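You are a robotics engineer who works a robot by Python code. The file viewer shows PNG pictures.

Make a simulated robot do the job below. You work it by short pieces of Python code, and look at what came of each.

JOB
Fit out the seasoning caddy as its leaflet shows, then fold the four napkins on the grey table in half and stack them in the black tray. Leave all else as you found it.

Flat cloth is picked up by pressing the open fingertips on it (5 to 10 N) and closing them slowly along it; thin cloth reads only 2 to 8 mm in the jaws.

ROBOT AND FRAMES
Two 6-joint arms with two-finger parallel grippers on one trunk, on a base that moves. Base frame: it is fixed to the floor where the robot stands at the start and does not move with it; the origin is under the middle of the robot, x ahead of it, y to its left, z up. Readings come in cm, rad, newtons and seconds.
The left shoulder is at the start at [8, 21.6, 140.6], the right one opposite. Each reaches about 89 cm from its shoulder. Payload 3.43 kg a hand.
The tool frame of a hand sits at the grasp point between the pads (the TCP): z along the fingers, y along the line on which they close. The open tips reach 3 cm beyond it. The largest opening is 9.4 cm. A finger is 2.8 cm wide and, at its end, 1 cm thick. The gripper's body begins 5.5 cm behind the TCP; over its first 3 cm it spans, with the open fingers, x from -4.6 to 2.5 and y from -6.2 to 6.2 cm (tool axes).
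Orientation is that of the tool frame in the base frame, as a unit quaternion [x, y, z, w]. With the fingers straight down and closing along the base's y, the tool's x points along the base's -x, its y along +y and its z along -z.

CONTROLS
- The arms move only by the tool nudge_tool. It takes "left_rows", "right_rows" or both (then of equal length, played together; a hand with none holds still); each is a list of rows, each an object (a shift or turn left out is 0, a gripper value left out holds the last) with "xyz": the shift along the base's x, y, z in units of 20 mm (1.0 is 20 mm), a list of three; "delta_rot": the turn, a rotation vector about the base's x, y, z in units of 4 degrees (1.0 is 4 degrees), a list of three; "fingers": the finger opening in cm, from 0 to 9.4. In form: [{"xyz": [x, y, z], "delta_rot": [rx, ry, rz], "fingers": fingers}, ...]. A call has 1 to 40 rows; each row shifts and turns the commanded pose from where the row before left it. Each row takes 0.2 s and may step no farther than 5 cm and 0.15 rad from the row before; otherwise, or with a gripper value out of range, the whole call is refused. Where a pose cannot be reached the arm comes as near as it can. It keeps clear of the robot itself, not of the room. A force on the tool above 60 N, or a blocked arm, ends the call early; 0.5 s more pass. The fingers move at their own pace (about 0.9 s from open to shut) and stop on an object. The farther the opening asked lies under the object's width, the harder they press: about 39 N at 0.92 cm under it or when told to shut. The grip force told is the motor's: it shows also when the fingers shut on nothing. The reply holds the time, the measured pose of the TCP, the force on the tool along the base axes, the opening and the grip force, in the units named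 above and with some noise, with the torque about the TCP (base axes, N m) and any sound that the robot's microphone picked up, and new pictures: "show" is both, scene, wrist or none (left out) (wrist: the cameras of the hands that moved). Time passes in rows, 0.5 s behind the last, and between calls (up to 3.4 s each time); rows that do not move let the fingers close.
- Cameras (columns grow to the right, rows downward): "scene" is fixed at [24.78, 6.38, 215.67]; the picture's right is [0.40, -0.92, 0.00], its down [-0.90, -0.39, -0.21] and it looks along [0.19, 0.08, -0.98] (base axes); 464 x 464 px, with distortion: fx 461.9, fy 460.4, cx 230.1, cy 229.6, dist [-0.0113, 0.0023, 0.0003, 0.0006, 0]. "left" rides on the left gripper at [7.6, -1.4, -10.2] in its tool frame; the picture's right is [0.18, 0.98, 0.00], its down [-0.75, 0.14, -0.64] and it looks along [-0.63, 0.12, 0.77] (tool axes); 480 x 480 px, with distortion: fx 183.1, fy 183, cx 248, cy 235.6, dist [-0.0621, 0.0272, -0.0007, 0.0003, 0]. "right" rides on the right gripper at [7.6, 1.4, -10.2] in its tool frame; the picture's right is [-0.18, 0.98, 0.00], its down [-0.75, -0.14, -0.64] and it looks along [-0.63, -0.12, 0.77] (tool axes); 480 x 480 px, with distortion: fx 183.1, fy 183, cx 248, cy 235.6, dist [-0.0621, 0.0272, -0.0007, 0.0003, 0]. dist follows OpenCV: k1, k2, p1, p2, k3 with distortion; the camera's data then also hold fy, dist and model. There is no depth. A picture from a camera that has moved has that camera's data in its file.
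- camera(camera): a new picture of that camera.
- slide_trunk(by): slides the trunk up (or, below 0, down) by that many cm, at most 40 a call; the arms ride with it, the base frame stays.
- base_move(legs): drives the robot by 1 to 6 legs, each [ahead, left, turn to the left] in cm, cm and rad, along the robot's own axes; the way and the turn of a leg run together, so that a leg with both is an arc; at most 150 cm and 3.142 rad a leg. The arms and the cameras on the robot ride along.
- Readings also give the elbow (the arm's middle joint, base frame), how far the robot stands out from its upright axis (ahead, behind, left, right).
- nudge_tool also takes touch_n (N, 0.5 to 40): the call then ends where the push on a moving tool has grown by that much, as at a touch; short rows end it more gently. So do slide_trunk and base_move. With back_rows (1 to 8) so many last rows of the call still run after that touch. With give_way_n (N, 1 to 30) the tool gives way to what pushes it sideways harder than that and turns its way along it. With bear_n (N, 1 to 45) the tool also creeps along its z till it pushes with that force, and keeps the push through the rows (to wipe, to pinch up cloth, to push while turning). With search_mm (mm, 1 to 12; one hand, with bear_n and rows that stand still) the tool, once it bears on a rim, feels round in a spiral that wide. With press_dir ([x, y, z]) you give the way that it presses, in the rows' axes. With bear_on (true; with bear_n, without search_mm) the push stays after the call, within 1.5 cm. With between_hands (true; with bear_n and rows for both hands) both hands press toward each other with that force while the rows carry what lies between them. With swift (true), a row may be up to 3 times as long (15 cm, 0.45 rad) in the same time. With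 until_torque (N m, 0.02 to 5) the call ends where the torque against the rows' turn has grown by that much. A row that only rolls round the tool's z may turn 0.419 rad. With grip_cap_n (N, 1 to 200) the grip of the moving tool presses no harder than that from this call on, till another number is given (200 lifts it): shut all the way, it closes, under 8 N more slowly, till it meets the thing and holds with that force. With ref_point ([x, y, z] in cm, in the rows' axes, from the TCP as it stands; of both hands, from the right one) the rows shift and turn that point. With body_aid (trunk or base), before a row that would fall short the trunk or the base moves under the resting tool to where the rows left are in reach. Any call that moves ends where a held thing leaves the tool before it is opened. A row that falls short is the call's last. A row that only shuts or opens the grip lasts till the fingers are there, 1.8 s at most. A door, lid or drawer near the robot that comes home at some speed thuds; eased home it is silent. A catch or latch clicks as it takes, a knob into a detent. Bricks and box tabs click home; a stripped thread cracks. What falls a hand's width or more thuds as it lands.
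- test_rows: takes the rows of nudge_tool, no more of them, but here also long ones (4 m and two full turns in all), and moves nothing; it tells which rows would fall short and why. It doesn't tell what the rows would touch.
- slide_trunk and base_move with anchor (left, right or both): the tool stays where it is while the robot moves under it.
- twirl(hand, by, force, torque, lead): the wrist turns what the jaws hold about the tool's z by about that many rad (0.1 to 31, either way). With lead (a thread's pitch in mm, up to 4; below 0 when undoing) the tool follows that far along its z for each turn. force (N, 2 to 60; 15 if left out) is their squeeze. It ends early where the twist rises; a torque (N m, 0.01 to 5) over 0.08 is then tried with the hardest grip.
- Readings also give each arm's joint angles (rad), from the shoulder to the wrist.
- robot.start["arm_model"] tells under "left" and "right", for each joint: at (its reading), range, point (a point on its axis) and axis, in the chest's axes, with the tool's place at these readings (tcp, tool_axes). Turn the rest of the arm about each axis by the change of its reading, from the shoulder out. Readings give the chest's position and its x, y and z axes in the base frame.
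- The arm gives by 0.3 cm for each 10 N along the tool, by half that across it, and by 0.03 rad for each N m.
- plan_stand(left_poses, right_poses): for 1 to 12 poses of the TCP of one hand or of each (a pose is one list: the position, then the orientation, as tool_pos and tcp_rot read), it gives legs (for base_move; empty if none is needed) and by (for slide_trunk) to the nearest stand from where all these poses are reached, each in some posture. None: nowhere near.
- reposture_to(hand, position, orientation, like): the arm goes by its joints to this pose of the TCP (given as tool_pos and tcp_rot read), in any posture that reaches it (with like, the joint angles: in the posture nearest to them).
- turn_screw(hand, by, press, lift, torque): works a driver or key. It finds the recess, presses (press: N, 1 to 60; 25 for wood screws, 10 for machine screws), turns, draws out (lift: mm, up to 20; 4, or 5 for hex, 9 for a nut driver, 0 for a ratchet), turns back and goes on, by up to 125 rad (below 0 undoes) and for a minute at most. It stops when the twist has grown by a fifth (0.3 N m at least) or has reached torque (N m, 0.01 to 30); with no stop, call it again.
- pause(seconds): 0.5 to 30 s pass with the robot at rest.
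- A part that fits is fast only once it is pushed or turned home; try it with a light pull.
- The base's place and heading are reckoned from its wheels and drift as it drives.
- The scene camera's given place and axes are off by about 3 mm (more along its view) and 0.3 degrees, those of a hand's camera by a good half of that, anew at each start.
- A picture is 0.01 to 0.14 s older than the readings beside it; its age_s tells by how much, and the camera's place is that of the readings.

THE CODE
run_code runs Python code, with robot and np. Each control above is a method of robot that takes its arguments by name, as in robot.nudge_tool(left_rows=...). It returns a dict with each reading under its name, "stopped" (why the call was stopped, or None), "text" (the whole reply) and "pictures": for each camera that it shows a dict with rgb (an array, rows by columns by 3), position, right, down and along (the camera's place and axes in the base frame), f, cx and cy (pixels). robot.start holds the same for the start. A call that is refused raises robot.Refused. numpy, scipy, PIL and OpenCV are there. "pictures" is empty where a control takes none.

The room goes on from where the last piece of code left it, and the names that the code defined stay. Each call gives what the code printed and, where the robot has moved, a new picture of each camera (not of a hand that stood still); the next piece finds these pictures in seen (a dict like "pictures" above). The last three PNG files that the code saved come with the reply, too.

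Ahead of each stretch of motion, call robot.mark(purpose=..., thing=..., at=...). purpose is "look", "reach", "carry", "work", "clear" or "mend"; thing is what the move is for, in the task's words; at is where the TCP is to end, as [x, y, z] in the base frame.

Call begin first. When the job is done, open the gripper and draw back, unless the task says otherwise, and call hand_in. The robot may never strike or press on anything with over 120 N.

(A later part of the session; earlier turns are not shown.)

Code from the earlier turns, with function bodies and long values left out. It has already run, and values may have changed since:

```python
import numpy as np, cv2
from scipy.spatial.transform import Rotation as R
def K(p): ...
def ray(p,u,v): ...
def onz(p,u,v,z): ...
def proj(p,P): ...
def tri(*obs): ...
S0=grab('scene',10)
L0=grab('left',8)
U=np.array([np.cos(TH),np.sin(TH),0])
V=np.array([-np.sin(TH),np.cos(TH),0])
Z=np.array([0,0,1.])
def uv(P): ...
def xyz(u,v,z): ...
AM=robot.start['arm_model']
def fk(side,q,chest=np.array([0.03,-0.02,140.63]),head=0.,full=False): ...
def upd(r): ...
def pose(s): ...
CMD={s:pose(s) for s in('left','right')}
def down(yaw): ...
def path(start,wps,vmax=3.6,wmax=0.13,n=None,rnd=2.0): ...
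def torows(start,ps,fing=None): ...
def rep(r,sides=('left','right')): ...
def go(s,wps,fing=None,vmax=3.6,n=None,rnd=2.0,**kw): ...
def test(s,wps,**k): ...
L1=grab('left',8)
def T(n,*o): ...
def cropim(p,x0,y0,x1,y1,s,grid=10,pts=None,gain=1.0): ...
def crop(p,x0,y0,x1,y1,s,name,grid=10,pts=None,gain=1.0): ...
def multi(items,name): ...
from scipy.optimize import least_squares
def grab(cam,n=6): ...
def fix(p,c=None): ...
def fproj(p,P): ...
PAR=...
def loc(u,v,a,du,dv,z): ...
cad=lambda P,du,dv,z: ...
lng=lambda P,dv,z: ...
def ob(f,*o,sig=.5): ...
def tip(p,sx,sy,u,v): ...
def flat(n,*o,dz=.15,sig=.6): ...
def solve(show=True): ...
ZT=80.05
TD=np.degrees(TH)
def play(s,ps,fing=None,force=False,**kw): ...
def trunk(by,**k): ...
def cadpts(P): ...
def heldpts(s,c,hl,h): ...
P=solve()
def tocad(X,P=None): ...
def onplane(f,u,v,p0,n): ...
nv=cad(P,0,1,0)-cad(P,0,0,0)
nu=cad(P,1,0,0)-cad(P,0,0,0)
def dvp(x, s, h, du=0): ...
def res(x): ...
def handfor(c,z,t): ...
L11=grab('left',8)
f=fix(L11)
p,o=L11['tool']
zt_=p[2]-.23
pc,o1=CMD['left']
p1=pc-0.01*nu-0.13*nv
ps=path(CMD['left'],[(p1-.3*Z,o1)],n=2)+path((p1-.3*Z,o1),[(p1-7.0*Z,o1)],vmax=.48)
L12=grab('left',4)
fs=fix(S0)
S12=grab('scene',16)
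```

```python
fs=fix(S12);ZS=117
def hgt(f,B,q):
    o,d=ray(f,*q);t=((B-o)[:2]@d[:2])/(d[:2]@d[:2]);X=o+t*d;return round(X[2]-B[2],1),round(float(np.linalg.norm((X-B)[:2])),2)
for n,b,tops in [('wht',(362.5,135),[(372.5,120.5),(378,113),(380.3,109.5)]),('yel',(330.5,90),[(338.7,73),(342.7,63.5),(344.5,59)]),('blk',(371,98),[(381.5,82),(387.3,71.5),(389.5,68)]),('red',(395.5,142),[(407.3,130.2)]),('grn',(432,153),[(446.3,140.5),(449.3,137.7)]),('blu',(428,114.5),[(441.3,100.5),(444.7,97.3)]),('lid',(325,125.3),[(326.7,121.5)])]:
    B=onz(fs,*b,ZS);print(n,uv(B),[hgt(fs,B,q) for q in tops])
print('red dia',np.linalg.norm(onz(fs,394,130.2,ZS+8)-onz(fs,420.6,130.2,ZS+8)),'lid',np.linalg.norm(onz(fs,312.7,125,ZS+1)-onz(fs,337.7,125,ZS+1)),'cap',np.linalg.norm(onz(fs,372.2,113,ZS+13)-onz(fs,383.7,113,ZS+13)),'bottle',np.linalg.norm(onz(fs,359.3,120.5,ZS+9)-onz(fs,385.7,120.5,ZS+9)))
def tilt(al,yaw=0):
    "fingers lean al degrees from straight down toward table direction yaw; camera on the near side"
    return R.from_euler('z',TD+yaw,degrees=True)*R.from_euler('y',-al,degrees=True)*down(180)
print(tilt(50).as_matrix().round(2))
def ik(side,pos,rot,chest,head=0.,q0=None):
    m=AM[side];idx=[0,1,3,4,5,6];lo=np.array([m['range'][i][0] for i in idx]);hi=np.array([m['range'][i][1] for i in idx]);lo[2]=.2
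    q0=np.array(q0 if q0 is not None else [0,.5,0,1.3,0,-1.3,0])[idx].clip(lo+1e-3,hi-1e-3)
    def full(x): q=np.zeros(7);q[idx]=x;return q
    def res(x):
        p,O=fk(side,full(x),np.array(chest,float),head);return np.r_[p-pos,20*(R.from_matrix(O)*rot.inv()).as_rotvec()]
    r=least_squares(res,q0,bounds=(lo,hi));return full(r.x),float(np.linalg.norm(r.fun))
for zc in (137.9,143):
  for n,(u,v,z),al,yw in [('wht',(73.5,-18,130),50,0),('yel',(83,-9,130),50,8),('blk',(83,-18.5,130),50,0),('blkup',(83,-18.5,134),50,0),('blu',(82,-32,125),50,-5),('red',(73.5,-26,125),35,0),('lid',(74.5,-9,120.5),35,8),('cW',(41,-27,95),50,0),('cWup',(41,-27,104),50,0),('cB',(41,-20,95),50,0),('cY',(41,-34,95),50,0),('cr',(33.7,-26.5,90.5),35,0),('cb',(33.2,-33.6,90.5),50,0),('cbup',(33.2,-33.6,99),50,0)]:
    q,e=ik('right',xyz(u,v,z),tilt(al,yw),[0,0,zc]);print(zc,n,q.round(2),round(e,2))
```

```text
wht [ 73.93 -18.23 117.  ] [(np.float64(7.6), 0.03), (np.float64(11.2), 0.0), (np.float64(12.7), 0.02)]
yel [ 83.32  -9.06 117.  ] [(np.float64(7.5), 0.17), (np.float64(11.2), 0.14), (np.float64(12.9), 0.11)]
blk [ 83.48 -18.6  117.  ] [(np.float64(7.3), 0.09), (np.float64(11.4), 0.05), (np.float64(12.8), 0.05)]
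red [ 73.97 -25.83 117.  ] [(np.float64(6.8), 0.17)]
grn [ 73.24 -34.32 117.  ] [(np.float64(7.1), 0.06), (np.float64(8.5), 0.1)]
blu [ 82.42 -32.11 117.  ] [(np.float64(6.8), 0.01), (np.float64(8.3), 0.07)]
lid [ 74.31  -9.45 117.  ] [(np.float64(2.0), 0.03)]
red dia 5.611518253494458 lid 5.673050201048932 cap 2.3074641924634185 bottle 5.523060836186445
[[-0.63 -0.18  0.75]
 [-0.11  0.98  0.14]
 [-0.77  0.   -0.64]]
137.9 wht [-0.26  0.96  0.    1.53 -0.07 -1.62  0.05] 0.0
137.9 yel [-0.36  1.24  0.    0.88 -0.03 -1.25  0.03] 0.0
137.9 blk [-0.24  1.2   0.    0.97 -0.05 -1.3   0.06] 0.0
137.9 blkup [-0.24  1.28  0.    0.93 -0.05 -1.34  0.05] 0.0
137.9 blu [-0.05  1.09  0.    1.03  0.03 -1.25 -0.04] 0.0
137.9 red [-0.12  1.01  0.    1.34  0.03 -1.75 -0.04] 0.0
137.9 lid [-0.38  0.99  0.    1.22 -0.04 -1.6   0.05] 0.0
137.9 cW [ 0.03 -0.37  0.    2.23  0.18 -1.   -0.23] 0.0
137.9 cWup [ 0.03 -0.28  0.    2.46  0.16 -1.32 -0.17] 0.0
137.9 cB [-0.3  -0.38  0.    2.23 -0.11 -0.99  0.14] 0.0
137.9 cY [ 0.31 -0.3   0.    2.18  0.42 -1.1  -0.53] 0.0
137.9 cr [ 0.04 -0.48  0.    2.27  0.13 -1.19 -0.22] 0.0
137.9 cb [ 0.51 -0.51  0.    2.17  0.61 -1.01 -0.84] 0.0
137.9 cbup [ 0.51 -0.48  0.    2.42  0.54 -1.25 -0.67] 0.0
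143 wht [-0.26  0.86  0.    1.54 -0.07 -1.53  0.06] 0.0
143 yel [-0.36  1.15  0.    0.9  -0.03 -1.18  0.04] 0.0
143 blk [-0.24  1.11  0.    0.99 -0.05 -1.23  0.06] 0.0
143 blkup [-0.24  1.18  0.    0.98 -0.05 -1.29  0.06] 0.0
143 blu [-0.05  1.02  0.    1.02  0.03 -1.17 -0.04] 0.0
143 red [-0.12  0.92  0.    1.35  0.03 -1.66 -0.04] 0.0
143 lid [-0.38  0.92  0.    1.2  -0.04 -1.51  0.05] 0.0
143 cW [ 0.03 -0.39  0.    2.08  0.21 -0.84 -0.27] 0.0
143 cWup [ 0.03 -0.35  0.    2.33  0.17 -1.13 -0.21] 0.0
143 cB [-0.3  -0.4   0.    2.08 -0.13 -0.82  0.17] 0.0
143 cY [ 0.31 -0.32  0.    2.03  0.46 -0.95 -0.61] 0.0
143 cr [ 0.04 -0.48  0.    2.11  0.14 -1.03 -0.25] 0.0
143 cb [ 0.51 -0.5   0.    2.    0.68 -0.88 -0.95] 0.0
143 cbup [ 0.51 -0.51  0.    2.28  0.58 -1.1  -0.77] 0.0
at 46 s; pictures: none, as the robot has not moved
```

```python
def play2(pl,pr,fl=None,fr=None,force=False,**kw):
    rl=torows(CMD['left'],pl,fl);rr=torows(CMD['right'],pr,fr)
    t=robot.test_rows(left_rows=rl,right_rows=rr)['text']
    if 'every row is in reach' not in t and not force:
        print('NOT PLAYED:',t);raise RuntimeError('reach')
    r=upd(robot.nudge_tool(left_rows=rl,right_rows=rr,**kw))
    CMD['left']=pl[-1];CMD['right']=pr[-1];rep(r)
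    if r['stopped']:
        for s in CMD: CMD[s]=pose(s)
    return r
def go2(wl,wr,fl=None,fr=None,vmax=3.6,rnd=2.0,n=None,**kw):
    n=n or max(len(path(CMD['left'],wl,vmax=vmax,rnd=rnd)),len(path(CMD['right'],wr,vmax=vmax,rnd=rnd)))
    return play2(path(CMD['left'],wl,vmax=vmax,rnd=rnd,n=n),path(CMD['right'],wr,vmax=vmax,rnd=rnd,n=n),fl,fr,**kw)
CORNER=np.array([1.4,0,3.0])
def bycorner(X,o): return X-o.apply(CORNER)
robot.mark(purpose='clear',thing='second short divider',at=(CMD['left'][0]+8*Z).tolist())
r=upd(robot.nudge_tool(left_rows=[{'fingers':2.0}]))
r=trunk(8)
oB=tilt(45,0)
pre=bycorner(xyz(73.9-7.5,-18.25,117+9.8+2.5),oB)
robot.mark(purpose='reach',thing='white bottle',at=pre.tolist())
r=go2([(xyz(47,25,98),down(90+TD))],[(pre,oB)],fl=4.0,fr=4.5,vmax=4.0)
R13=grab('right',8);S13=grab('scene',8);L13=grab('left',4)
crop(R13,60,100,420,300,4,'a.png',20,gain=1.2)
```

```text
t 47.9 stopped: None
left uv [ 40.73 -23.31  95.67] err [0. 0. 0.] rot err [0. 0. 0.] F [-0.5, -1.2, 0.9] T [0.1, 0.01, 0.0] w 2.04 0.0 q [-0.798, 0.478, 0.0, 1.232, 0.005, -1.71, 0.93]
right uv [ 36.83 -54.5   97.8 ] err [0. 0. 0.] rot err [0. 0. 0.] F [2.0, -0.3, -0.9] T [0.2, 0.07, -0.2] w 9.38 0.1 q [0.593, 0.302, 0.0, 1.573, 0.0, -1.874, -0.593]
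[0.03, -0.02, 145.87]
t 51.7 stopped: None
left uv [47.04 25.   97.99] err [ 0.04  0.   -0.01] rot err [-0.25  0.06  0.35] F [-1.6, 0.0, 0.5] T [-0.07, -0.37, 0.08] w 4.05 0.0 q [0.326, 0.035, 0.0, 1.929, 0.003, -1.965, -1.712]
right uv [ 65.34 -18.27 132.5 ] err [ 0.07 -0.02  0.09] rot err [-0.06  0.   -0.16] F [-1.0, -1.4, 3.4] T [-0.03, -0.23, -0.11] w 4.56 0.1 q [-0.272, 0.747, 0.0, 1.85, -0.07, -1.813, 0.052]
at 52 s; pictures: scene, right, left, a.png
```

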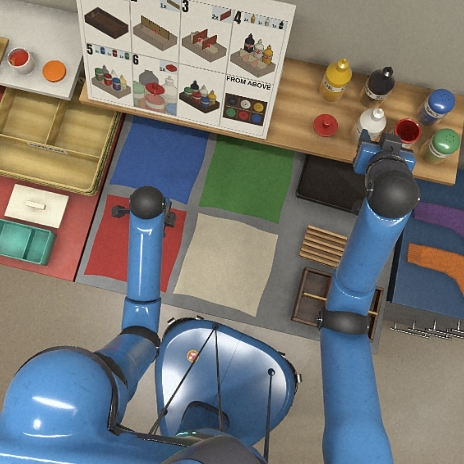

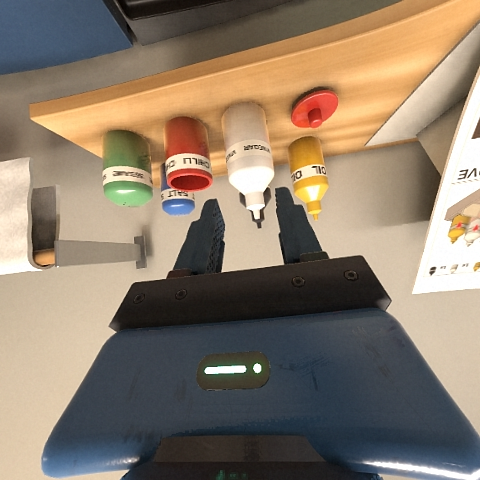

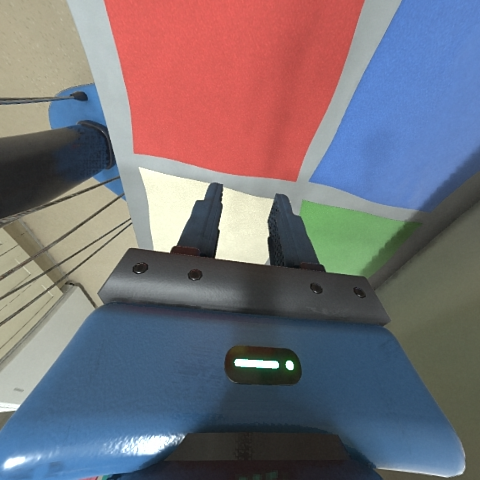

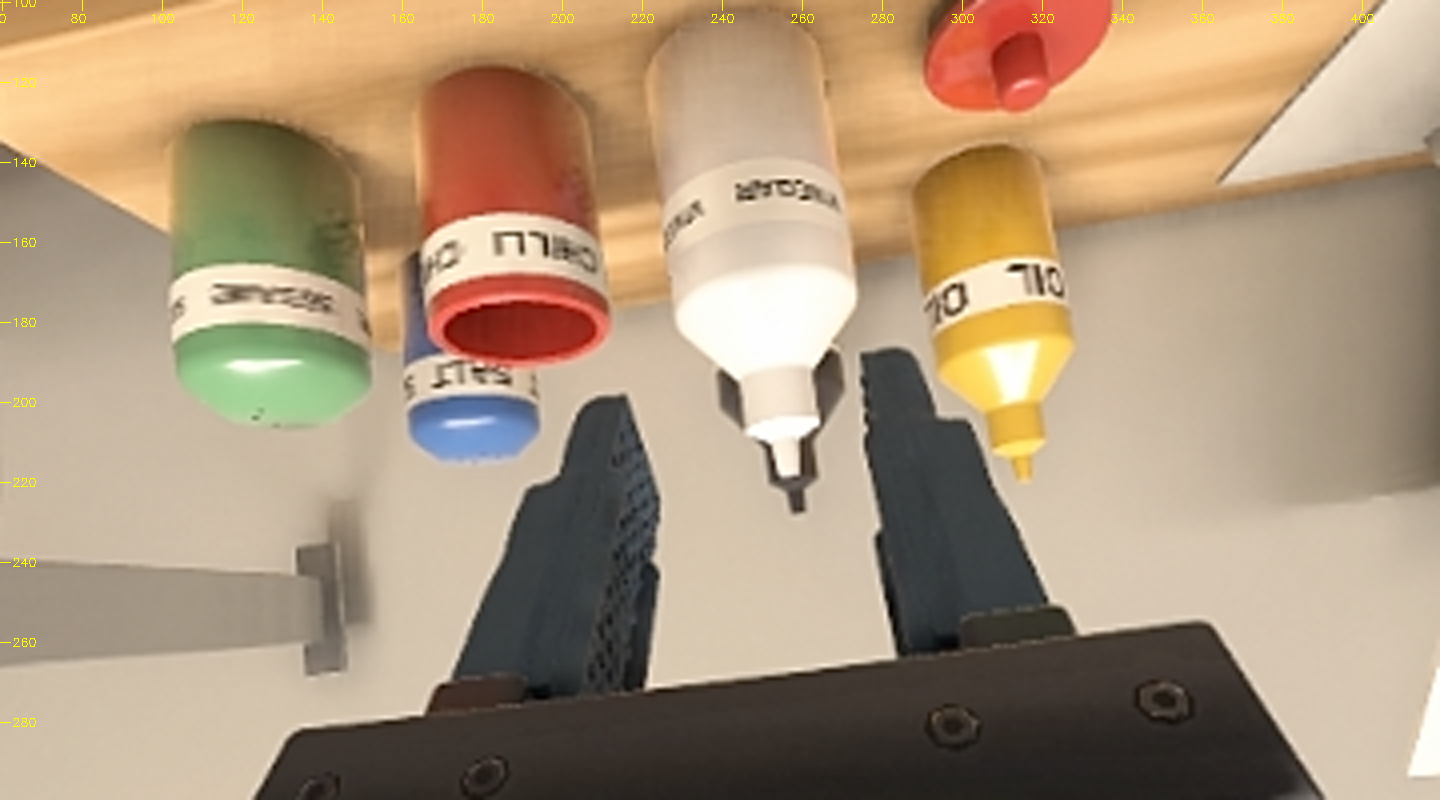

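```python
crop(R13,210,80,350,235,8,'a.png',10,gain=.8)
crop(R13,90,105,230,225,9,'b.png',10,gain=.9)
crop(R13,0,40,180,290,5,'c.png',10,gain=1.1)
```

```text
at 52 s; pictures: a.png, b.png, c.png
```

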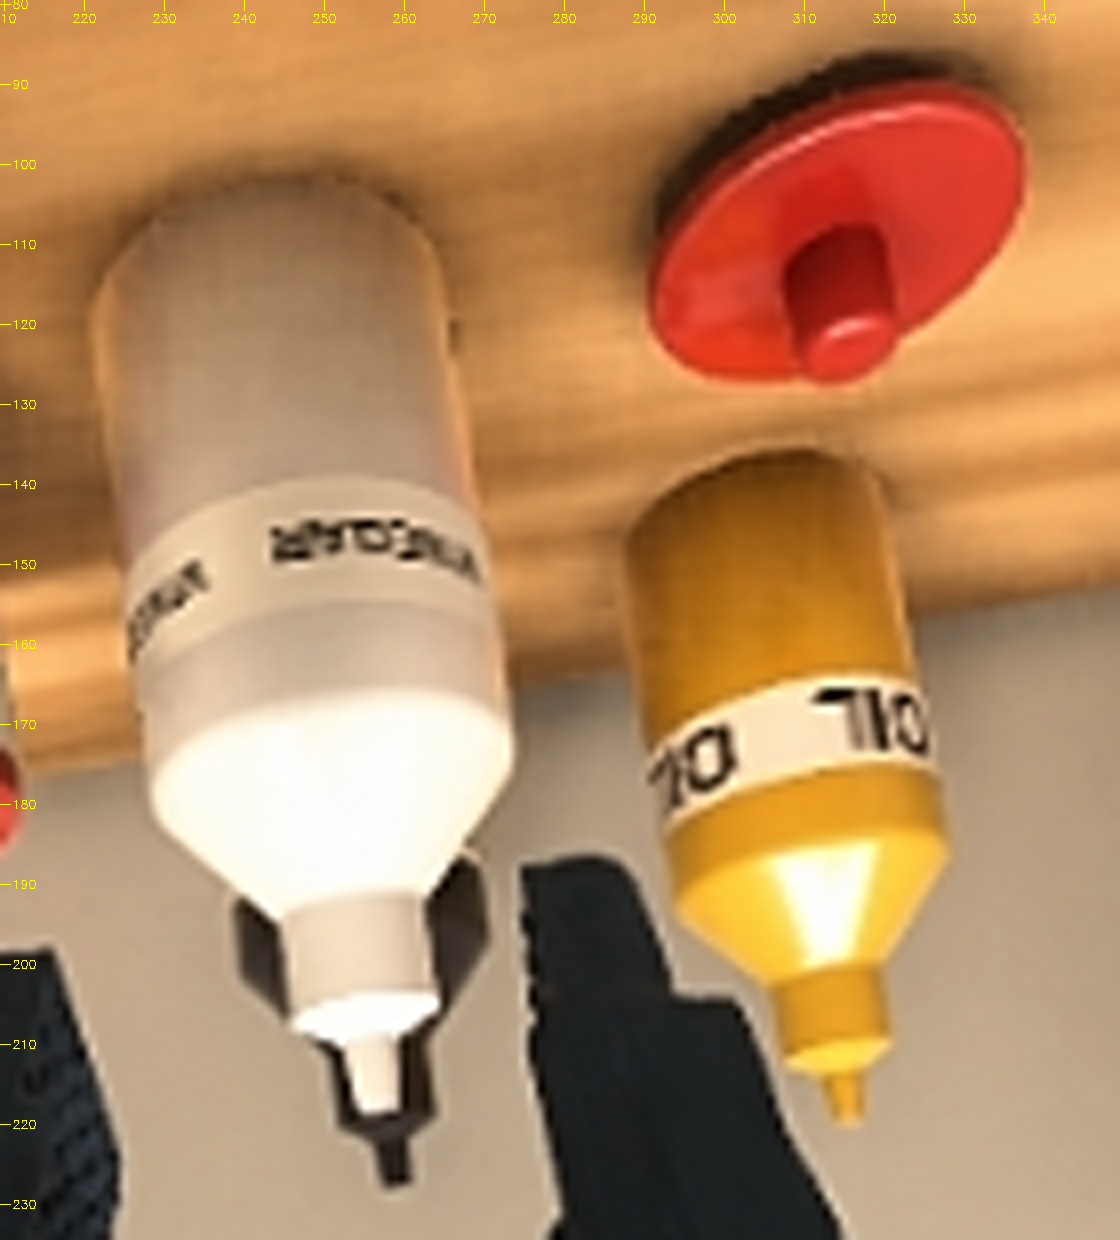

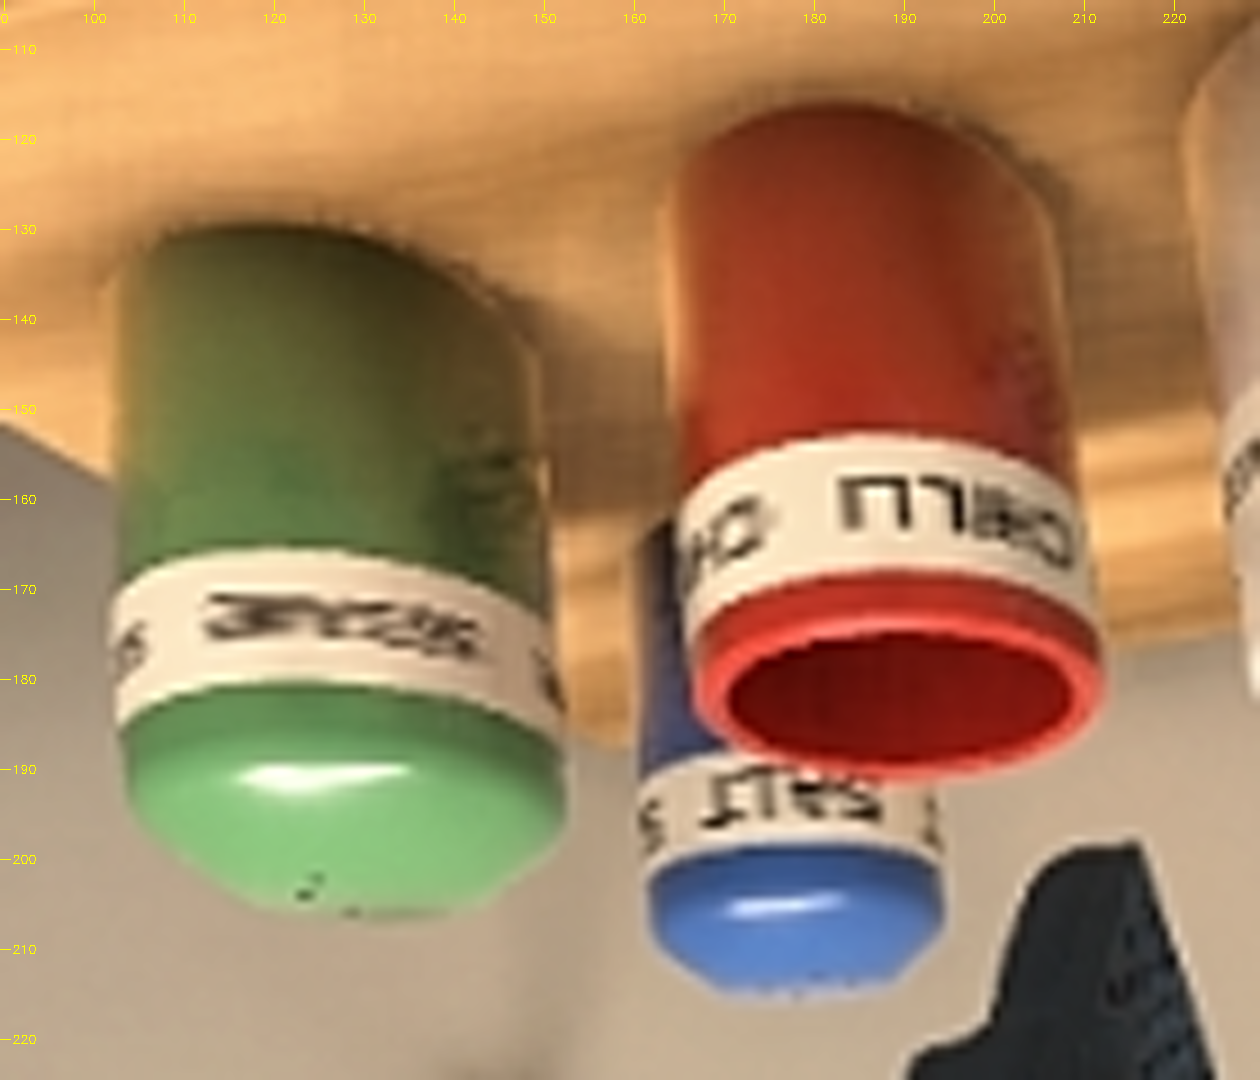

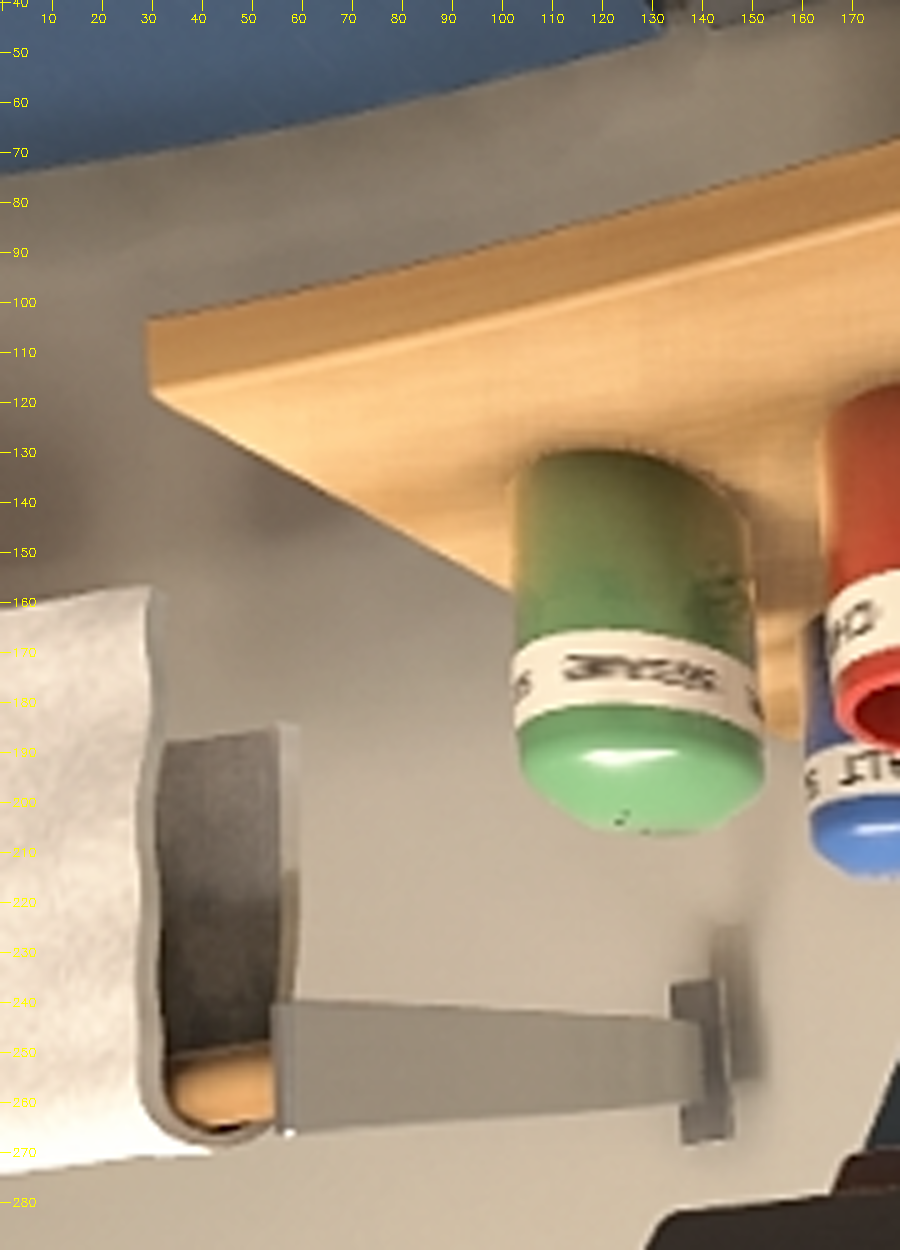

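```python
PAR.update(zs=(117,2),hn=(12.8,1),hc=(11.2,1),hj=(7,1),hd=(8.4,1),hk=(2.2,1),hl=(.8,.5),su=(67.3,2),sv=(-40,2),st=(2,1))
ITEM=dict(W=(73.9,-18.2),Y=(83.3,-9.1),K=(83.5,-18.6),r=(74,-25.8),g=(73.2,-34.3),b=(82.4,-32.1),l=(74.3,-9.45))
for k,(u,v) in ITEM.items(): PAR['i'+k+'u']=(u,2);PAR['i'+k+'v']=(v,2)
def it(P,k,h): return xyz(P['i'+k+'u'],P['i'+k+'v'],P['zs']+h)
tip(R13,1,-1,216.2,198);tip(R13,1,1,274.5,187.5);tip(R13,-1,-1,224.7,224.5)
ob(lambda P:it(P,'W',P['hn']),(R13,256.7,218.3),(S12,380.3,109.5))
ob(lambda P:it(P,'Y',P['hn']),(R13,315.7,219.7),(S12,344.5,59))
ob(lambda P:it(P,'K',P['hn']),(R13,259,227.7),(S12,389.5,68))
ob(lambda P:it(P,'W',P['hc']),(R13,255.2,206.3),(S12,378,113))
ob(lambda P:it(P,'Y',P['hc']),(R13,314.2,211),(S12,342.7,63.5))
ob(lambda P:it(P,'K',P['hc']),(R13,257.8,219.3),(S12,387.3,71.5))
ob(lambda P:it(P,'r',P['hj']),(R13,189.5,182.7),(S12,407.3,130.2),sig=.7)
ob(lambda P:it(P,'g',P['hd']),(R13,133,204.8),(S12,449.3,137.7),sig=1)
ob(lambda P:it(P,'b',P['hd']),(R13,179.7,214.2),(S12,444.7,97.3),sig=.7)
ob(lambda P:it(P,'l',P['hk']),(R13,315.5,123.3),(S12,326.7,121.5))
ob(lambda P:it(P,'l',P['hl']),(R13,313.8,110.5),(S12,325.2,124.7),sig=1)
ob(lambda P:xyz(P['su'],P['sv'],P['zs']),(R13,29.7,118.3),(S12,454.3,183))
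ob(lambda P:xyz(P['su'],P['sv'],P['zs']-P['st']),(R13,28.5,103.5))
P=solve()
f=fix(R13)
def hat(k,q):
    o,d=ray(f,*q);B=it(P,k,0);t=((B-o)[:2]@d[:2])/(d[:2]@d[:2]);X=o+t*d;return round(X[2]-B[2],2),round(float(np.linalg.norm((X-B)[:2])),2)
print('W cap bottom',hat('W',(244.7,194)),hat('W',(262.5,191.3)),'cap top',hat('W',(246,207.7)),hat('W',(264.3,204.7)),'shoulder',hat('W',(228.3,179)),hat('W',(273.7,172.5)))
print('red',hat('r',(166.7,182)),hat('r',(212.3,180.5)),'green',hat('g',(103.3,191)),hat('g',(152.5,194)),'blue',hat('b',(161.5,205)),hat('b',(194.3,204.5)))
print('lid',hat('l',(307.5,116)),hat('l',(320.7,112)),hat('l',(290.3,117)))
for q in [(140,243),(141,260),(55,240),(55,266)]:
    o,d=ray(f,*q);print(q,uv(o+d*(88.7-o@U)/(d@U)),uv(o+d*(-47-o@V)/(d@V)))
```

```text
rms 0.62 {'left': [0.09, 0.1, 0.11, -0.09, 0.03, 0.24], 'right': [-0.0, -0.21, -0.2, -0.02, 0.1, -0.18], 'scene': [0.02, -0.05, 0.16, -0.3, 0.27, 0.2]}
hw 1.39(0.02), g 0.08(0.02), tz 2.98(0.07), zt 80.08(0.10), cu 38.31(0.02), cv -26.67(0.02), ca -2.71(0.07), a 10.51(0.02), b 6.88(0.02), t 0.87(0.02), ctop 85.00(0.08), cfl 82.10(0.09), ro 0.59(0.02), rz 84.62(0.08), rin 0.28(0.02), lu 57.72(0.02), lv -20.31(0.02), la -5.45(0.12), ll 10.41(0.03), lz 86.02(0.08), lb 80.32(0.15), sl 3.61(0.02), sw 0.39(0.02), s1u 50.55(0.03), s1v -19.59(0.03), s2u 54.11(0.03), s2v -19.92(0.03), sll 6.77(0.03), sz 86.09(0.10), gNLu 57.99(0.11), gNLv 18.92(0.14), cFLu 55.95(0.10), cFLv 18.48(0.14), rFRu 55.64(0.10), rFRv 21.79(0.14), bNRu 57.61(0.11), bNRv 22.31(0.14), gNRu 58.07(0.11), gNRv -5.86(0.10), zs 117.04(0.18), hn 13.07(0.17), hc 11.61(0.17), hj 7.33(0.21), hd 8.81(0.19), hk 2.45(0.20), hl 0.73(0.23), su 67.36(0.14), sv -40.11(0.18), st 1.64(0.08), iWu 73.78(0.15), iWv -18.05(0.04), iYu 83.12(0.17), iYv -9.06(0.07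), iKu 83.34(0.17), iKv -18.44(0.06), iru 73.61(0.25), irv -25.80(0.13), igu 73.45(0.26), igv -33.94(0.20), ibu 82.13(0.24), ibv -31.86(0.15), ilu 74.11(0.18), ilv -9.33(0.07)
[]
W cap bottom (np.float64(10.0), 1.03) (np.float64(9.99), 1.12) cap top (np.float64(11.68), 1.09) (np.float64(11.64), 1.1) shoulder (np.float64(7.96), 2.76) (np.float64(8.01), 2.75)
red (np.float64(7.31), 2.7) (np.float64(7.27), 2.84) green (np.float64(7.31), 3.03) (np.float64(7.34), 2.49) blue (np.float64(7.06), 2.8) (np.float64(7.17), 2.68)
lid (np.float64(1.13), 0.76) (np.float64(1.31), 0.79) (np.float64(0.54), 2.8)
(140, 243) [ 88.7  -45.13 128.87] [ 91.09 -47.   128.53]
(141, 260) [ 88.7  -45.19 132.62] [ 91.   -47.   132.53]
(55, 240) [ 88.7  -67.84 125.12] [ 73.92 -47.   128.79]
(55, 266) [ 88.7  -68.02 131.37] [ 73.85 -47.   132.49]
at 52 s; pictures: none, as the robot has not moved
```

```python
ZS=P['zs']
gW=bycorner(it(P,'W',10.15)+.1*U,oB)
robot.mark(purpose='reach',thing='white bottle',at=gW.tolist())
r=go('right',[(gW,oB)],fing=3.8,vmax=2.0)
R14=grab('right',4)
f=fix(R14)
crop(R14,170,100,330,270,5,'a.png',10,gain=.9,pts=[fproj(f,it(P,'W',h)) for h in (10,11.65,13.07)])
```

```text
t 53.5 stopped: None
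right uv [ 72.81 -18.02 130.41] err [0.06 0.03 0.11] rot err [-0.06  0.   -0.16] F [0.0, 0.8, 2.8] T [-0.4, 0.0, -0.16] w 3.74 0.1 q [-0.264, 0.85, 0.0, 1.522, -0.063, -1.588, 0.061]
at 54 s; pictures: scene, right, a.png
```

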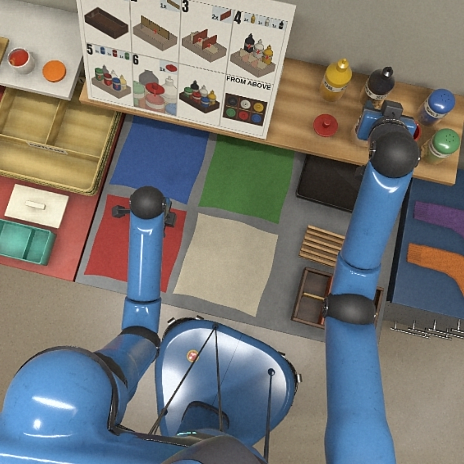

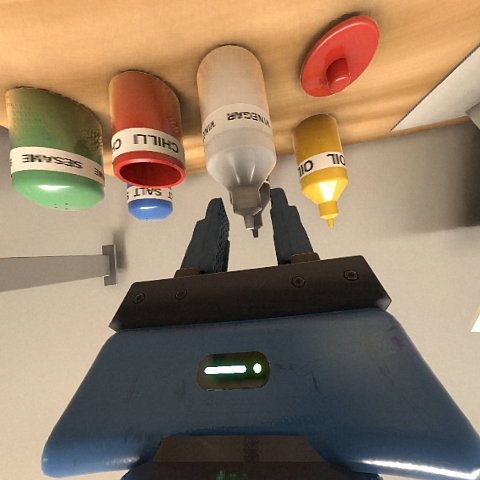

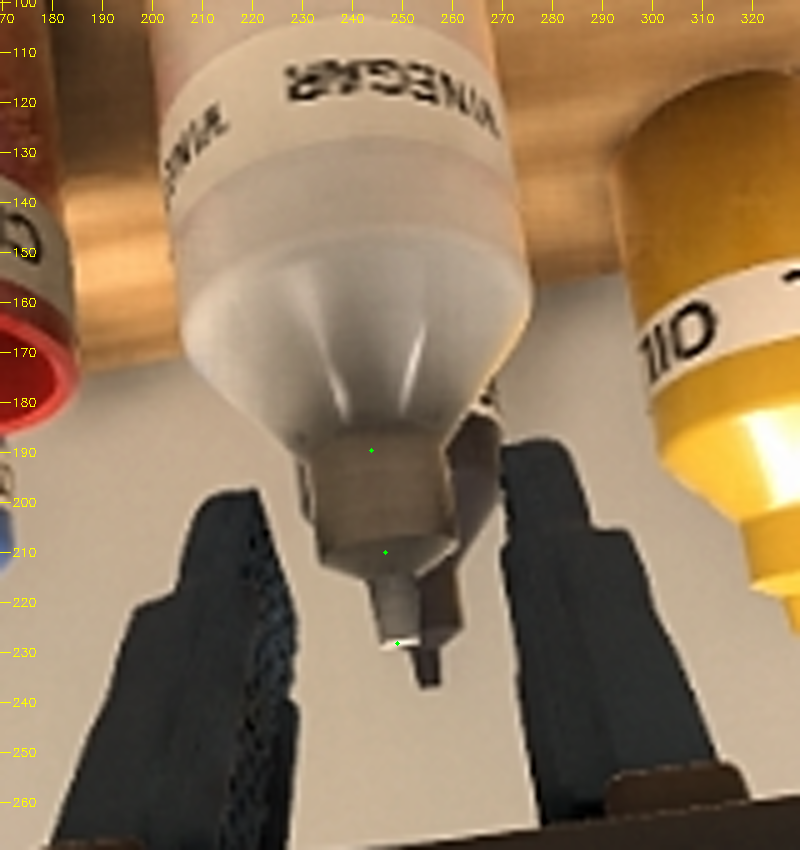

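```python
CELLV={'L':7.22,'M':0.05,'R':-7.18}
def cell(row,col,z,du=0,dv=0): return cad(P,(3.6 if row=='far' else -3.58)+du,CELLV[col]+dv,z)
r=upd(robot.nudge_tool(right_rows=[{'fingers':0.0}]));rep(r,('right',))
R15=grab('right',4)
p,o=pose('right');B_IN=o.inv().apply(it(P,'W',0)-p);B_IN[1]=0
if 1.7<r['right_grip_width']<2.7:
    pc=CMD['right'][0]
    hov=cell('far','M',89.0)-oB.apply(B_IN)
    robot.mark(purpose='carry',thing='white bottle',at=(hov-6.9*Z).tolist())
    r=go('right',[(pc+2.5*Z,oB),(pc+2.5*Z-13*U,oB),(hov+6*Z,oB),(hov,oB)],vmax=3.4,rnd=1.3)
    R16=grab('right',6);S16=grab('scene',4)
    f=fix(R16);p,o=R16['tool']
    ring=lambda c,rr,n=12:[c+rr*(np.cos(a)*U+np.sin(a)*V) for a in np.linspace(0,2*np.pi,n,endpoint=False)]
    W=cadpts(P)+ring(p+o.apply(B_IN),2.75)+[cad(P,a,b,87.45) for a in(0,-6.75,6.8) for b in(-3.55,3.65)]
    multi([(R15,170,20,330,250,4,1),(R16,130,0,350,250,4,1.3,[fproj(f,x) for x in W])],'a.png')
```

```text
t 54.3 stopped: None
right uv [ 72.85 -18.01 130.35] err [0.1  0.04 0.05] rot err [ 0.18  0.17 -0.18] F [-0.6, -0.1, 2.8] T [-0.28, -0.03, -0.14] w 2.21 39.0 q [-0.264, 0.85, 0.0, 1.52, -0.061, -1.587, 0.063]
t 58.5 stopped: None
right uv [ 40.94 -26.8  102.33] err [-0.01 -0.01  0.02] rot err [ 0.03  0.16 -0.12] F [-0.3, -0.1, 0.5] T [-0.08, -0.06, -0.02] w 2.21 39.1 q [0.003, -0.339, 0.0, 2.227, 0.141, -1.115, -0.19]
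at 59 s; pictures: scene, right, a.png
```

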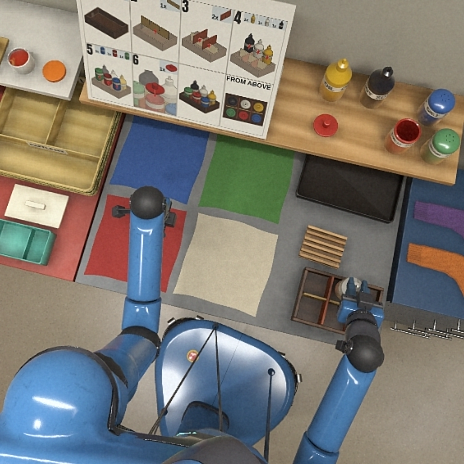

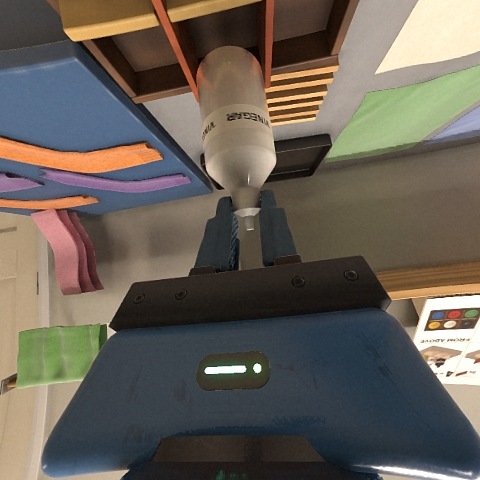

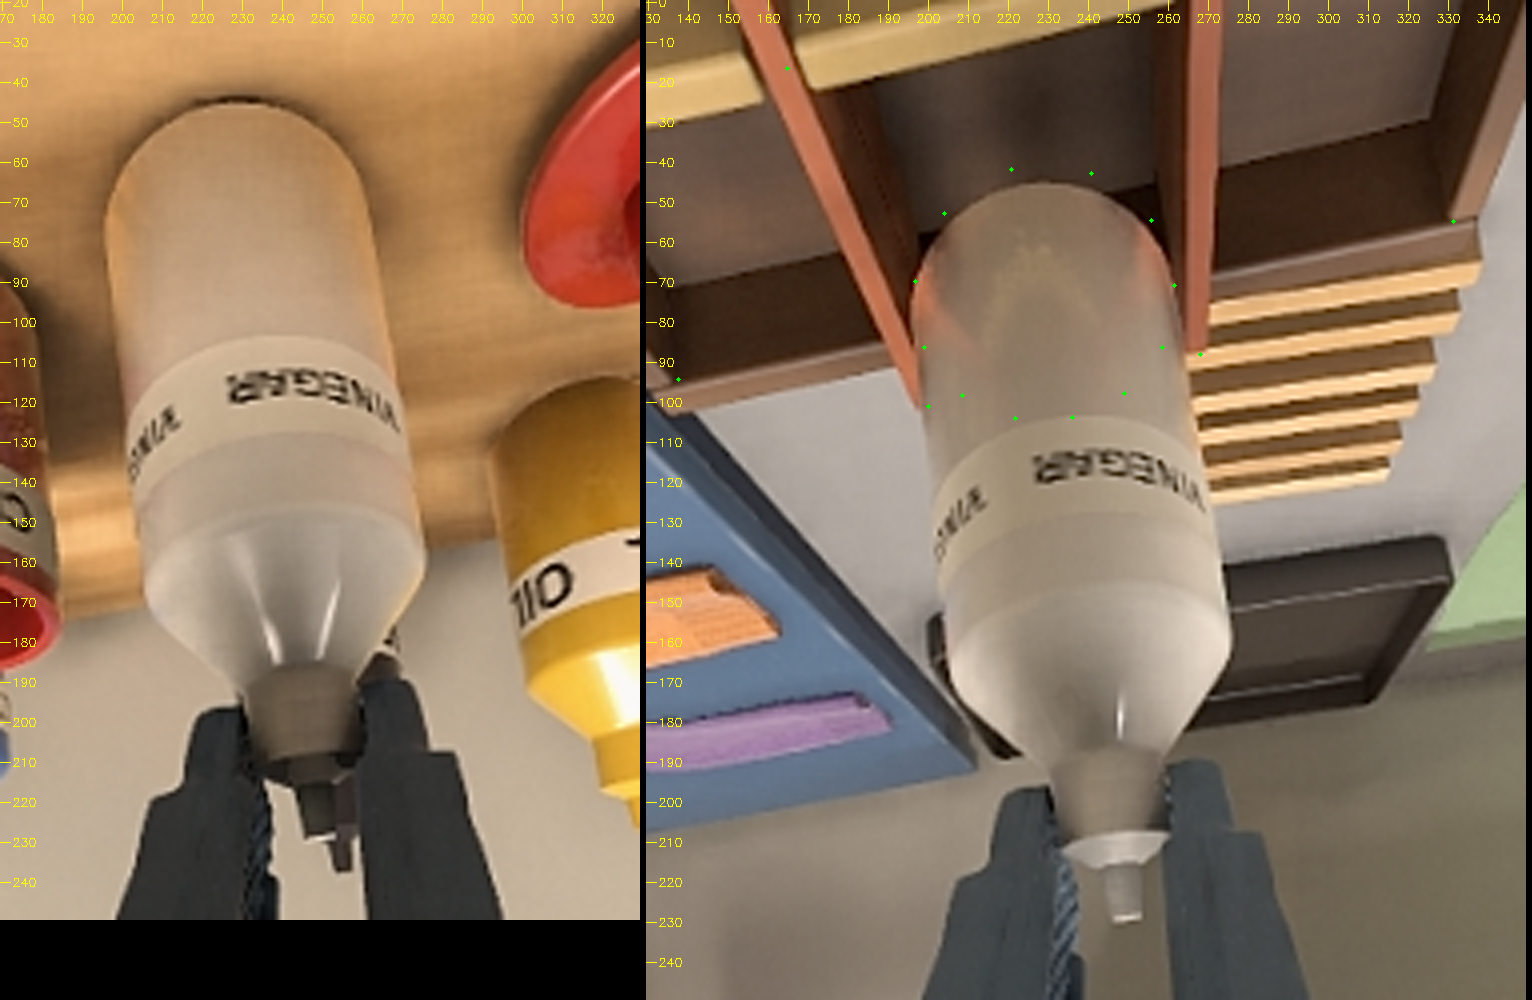

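```python
pc=CMD['right'][0]-.1*U-.12*V
robot.mark(purpose='carry',thing='white bottle',at=(pc-6.9*Z).tolist())
ps=path(CMD['right'],[(pc-.5*Z,oB),(pc-7.3*Z,oB)],vmax=.5,rnd=0)
r=play('right',ps,touch_n=7)
p,o=pose('right');print('bottom',tocad(p+o.apply(B_IN)))
```

```text
t 63.0 stopped: stopped in row 18 (right hand): the force on the tool changed by as much as was asked; the commanded pose now lies on the row's line, as far along as the tool got
right uv [ 40.92 -26.87  95.36] err [0.07 0.04 0.35] rot err [ 0.03  0.16 -0.12] F [-0.9, -0.3, 0.8] T [-0.18, -0.17, -0.14] w 2.21 39.6 q [0.009, -0.358, 0.0, 2.023, 0.166, -0.897, -0.234]
bottom [ 3.540e+00 -2.000e-02  8.205e+01]
at 63 s; pictures: scene, right
```

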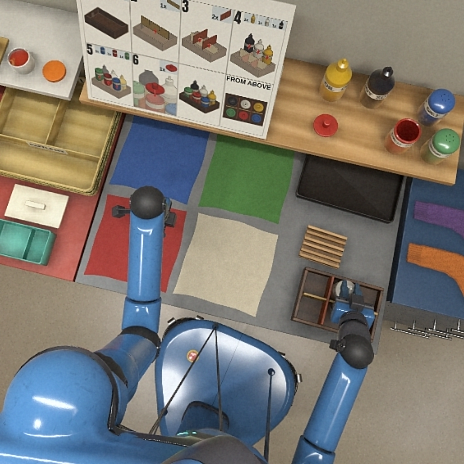

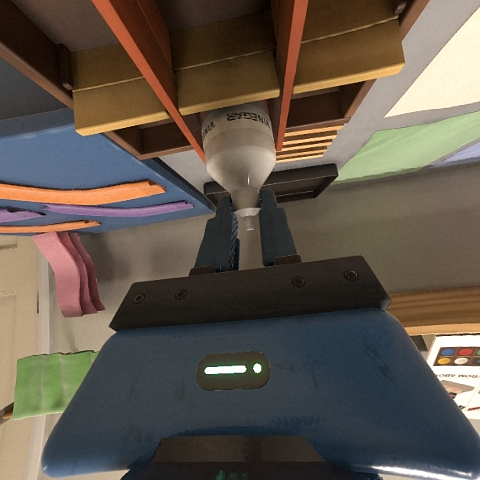

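```python
ob(lambda P:it(P,'K',P['hn']),(R14,255.3,237));ob(lambda P:it(P,'W',P['hn']),(R14,249.3,228.3))
P=solve(False);print([(k,round(P['i'+k+'u'],2),round(P['i'+k+'v'],2)) for k in ITEM],P['zs'])
robot.mark(purpose='clear',thing='white bottle',at=(CMD['right'][0]+6*Z).tolist())
r=upd(robot.nudge_tool(right_rows=[{'fingers':3.8}]))
gK=bycorner(it(P,'K',10.1)+.05*U,oB)
pc=CMD['right'][0]
robot.mark(purpose='reach',thing='black bottle',at=gK.tolist())
r=go('right',[(pc+7*Z,oB),(gK-20*U+3*Z,oB),(gK-5*U+1*Z,oB),(gK,oB)],vmax=3.8,rnd=1.5)
R17=grab('right',4);S17=grab('scene',6)
f=fix(R17)
multi([(R17,170,100,330,270,4,.9,[fproj(f,it(P,'K',h)) for h in (10,11.65,13.07)]),(S17,285,255,395,350,7,1.3)],'a.png')
```

```text
[('W', np.float64(73.8), np.float64(-18.04)), ('Y', np.float64(83.14), np.float64(-9.05)), ('K', np.float64(83.35), np.float64(-18.42)), ('r', np.float64(73.63), np.float64(-25.8)), ('g', np.float64(73.46), np.float64(-33.93)), ('b', np.float64(82.14), np.float64(-31.85)), ('l', np.float64(74.13), np.float64(-9.32))] 117.03905357739558
t 68.2 stopped: None
right uv [ 82.17 -18.41 130.26] err [-0.1   0.01  0.01] rot err [ 0.01 -0.1  -0.02] F [-0.5, -1.9, 2.8] T [-0.16, 0.08, -0.01] w 3.81 0.2 q [-0.244, 1.103, 0.0, 0.965, -0.047, -1.283, 0.059]
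at 68 s; pictures: scene, right, a.png
```

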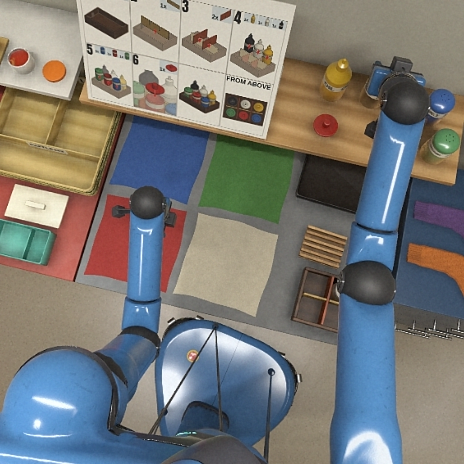

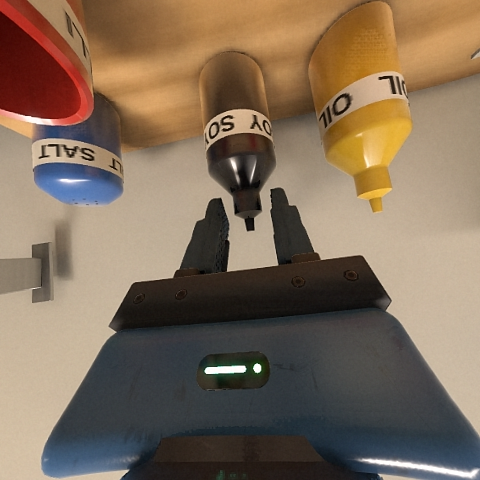

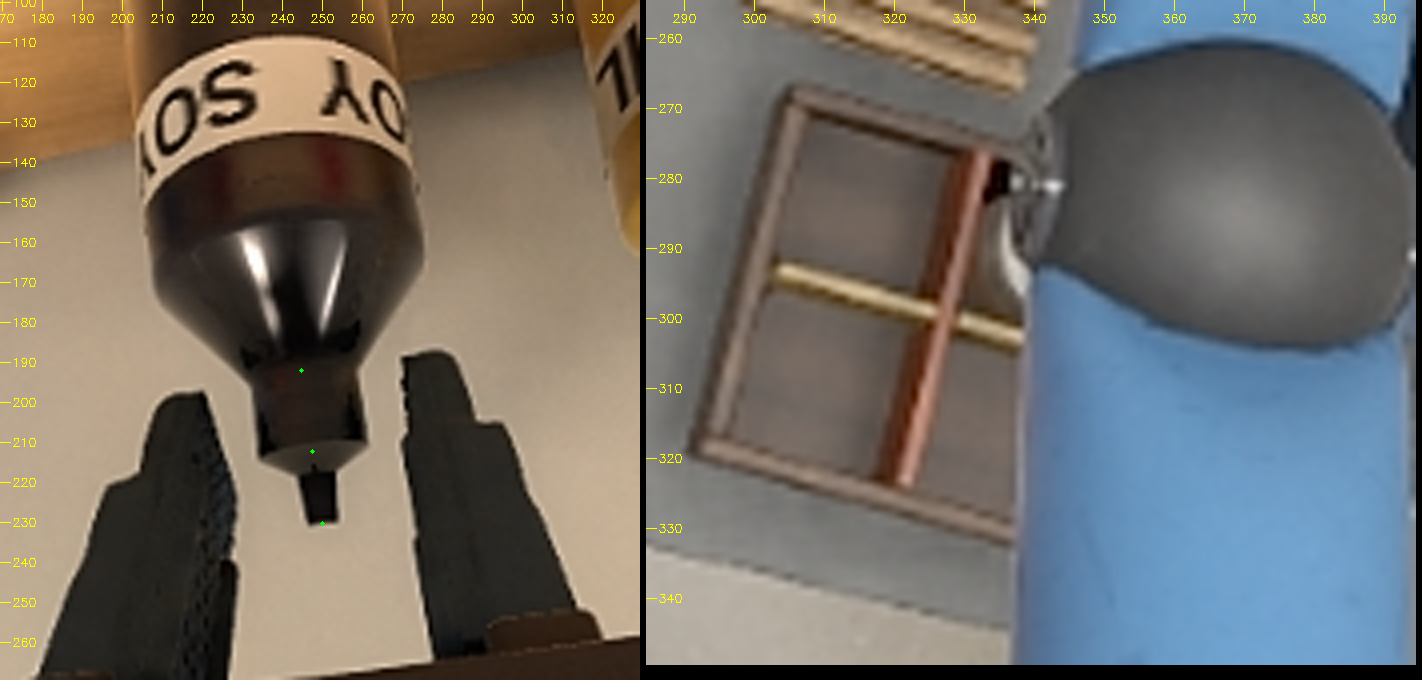

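```python
r=upd(robot.nudge_tool(right_rows=[{'fingers':0.0}]));rep(r,('right',))
p,o=pose('right');B_IN=o.inv().apply(it(P,'K',0)-p);B_IN[1]=0
assert 1.7<r['right_grip_width']<2.7
pc=CMD['right'][0]
hov=cell('far','L',88.6,-.1,-.1)-oB.apply(B_IN)
robot.mark(purpose='carry',thing='black bottle',at=(hov-6.5*Z).tolist())
r=go('right',[(pc+2.5*Z,oB),(pc+2.5*Z-22.5*U+.5*V,oB),(hov+6*Z,oB),(hov,oB)],vmax=3.4,rnd=1.3)
R18=grab('right',4)
def cellcheck(Rp,name='a.png'):
    f=fix(Rp);p,o=Rp['tool']
    W=cadpts(P)+ring(p+o.apply(B_IN),2.75)+[cad(P,a,b,87.45) for a in(0,-6.75,6.8) for b in(-3.55,3.65)]
    crop(Rp,110,0,370,250,4,name,20,gain=1.3,pts=[fproj(f,x) for x in W])
cellcheck(R18)
```

```text
t 69.1 stopped: None
right uv [ 82.19 -18.41 130.23] err [-0.08  0.01 -0.02] rot err [-0.03 -0.1   0.09] F [-0.3, -1.8, 2.7] T [-0.07, 0.08, -0.11] w 2.21 39.0 q [-0.244, 1.103, 0.0, 0.963, -0.049, -1.281, 0.059]
t 73.7 stopped: None
right uv [ 40.9  -19.74 101.75] err [-0.1  -0.01 -0.04] rot err [ 0.01 -0.1  -0.02] F [0.3, -1.3, 1.7] T [-0.11, 0.14, 0.07] w 2.21 39.0 q [-0.307, -0.351, 0.0, 2.215, -0.103, -1.084, 0.14]
at 74 s; pictures: scene, right, a.png
```

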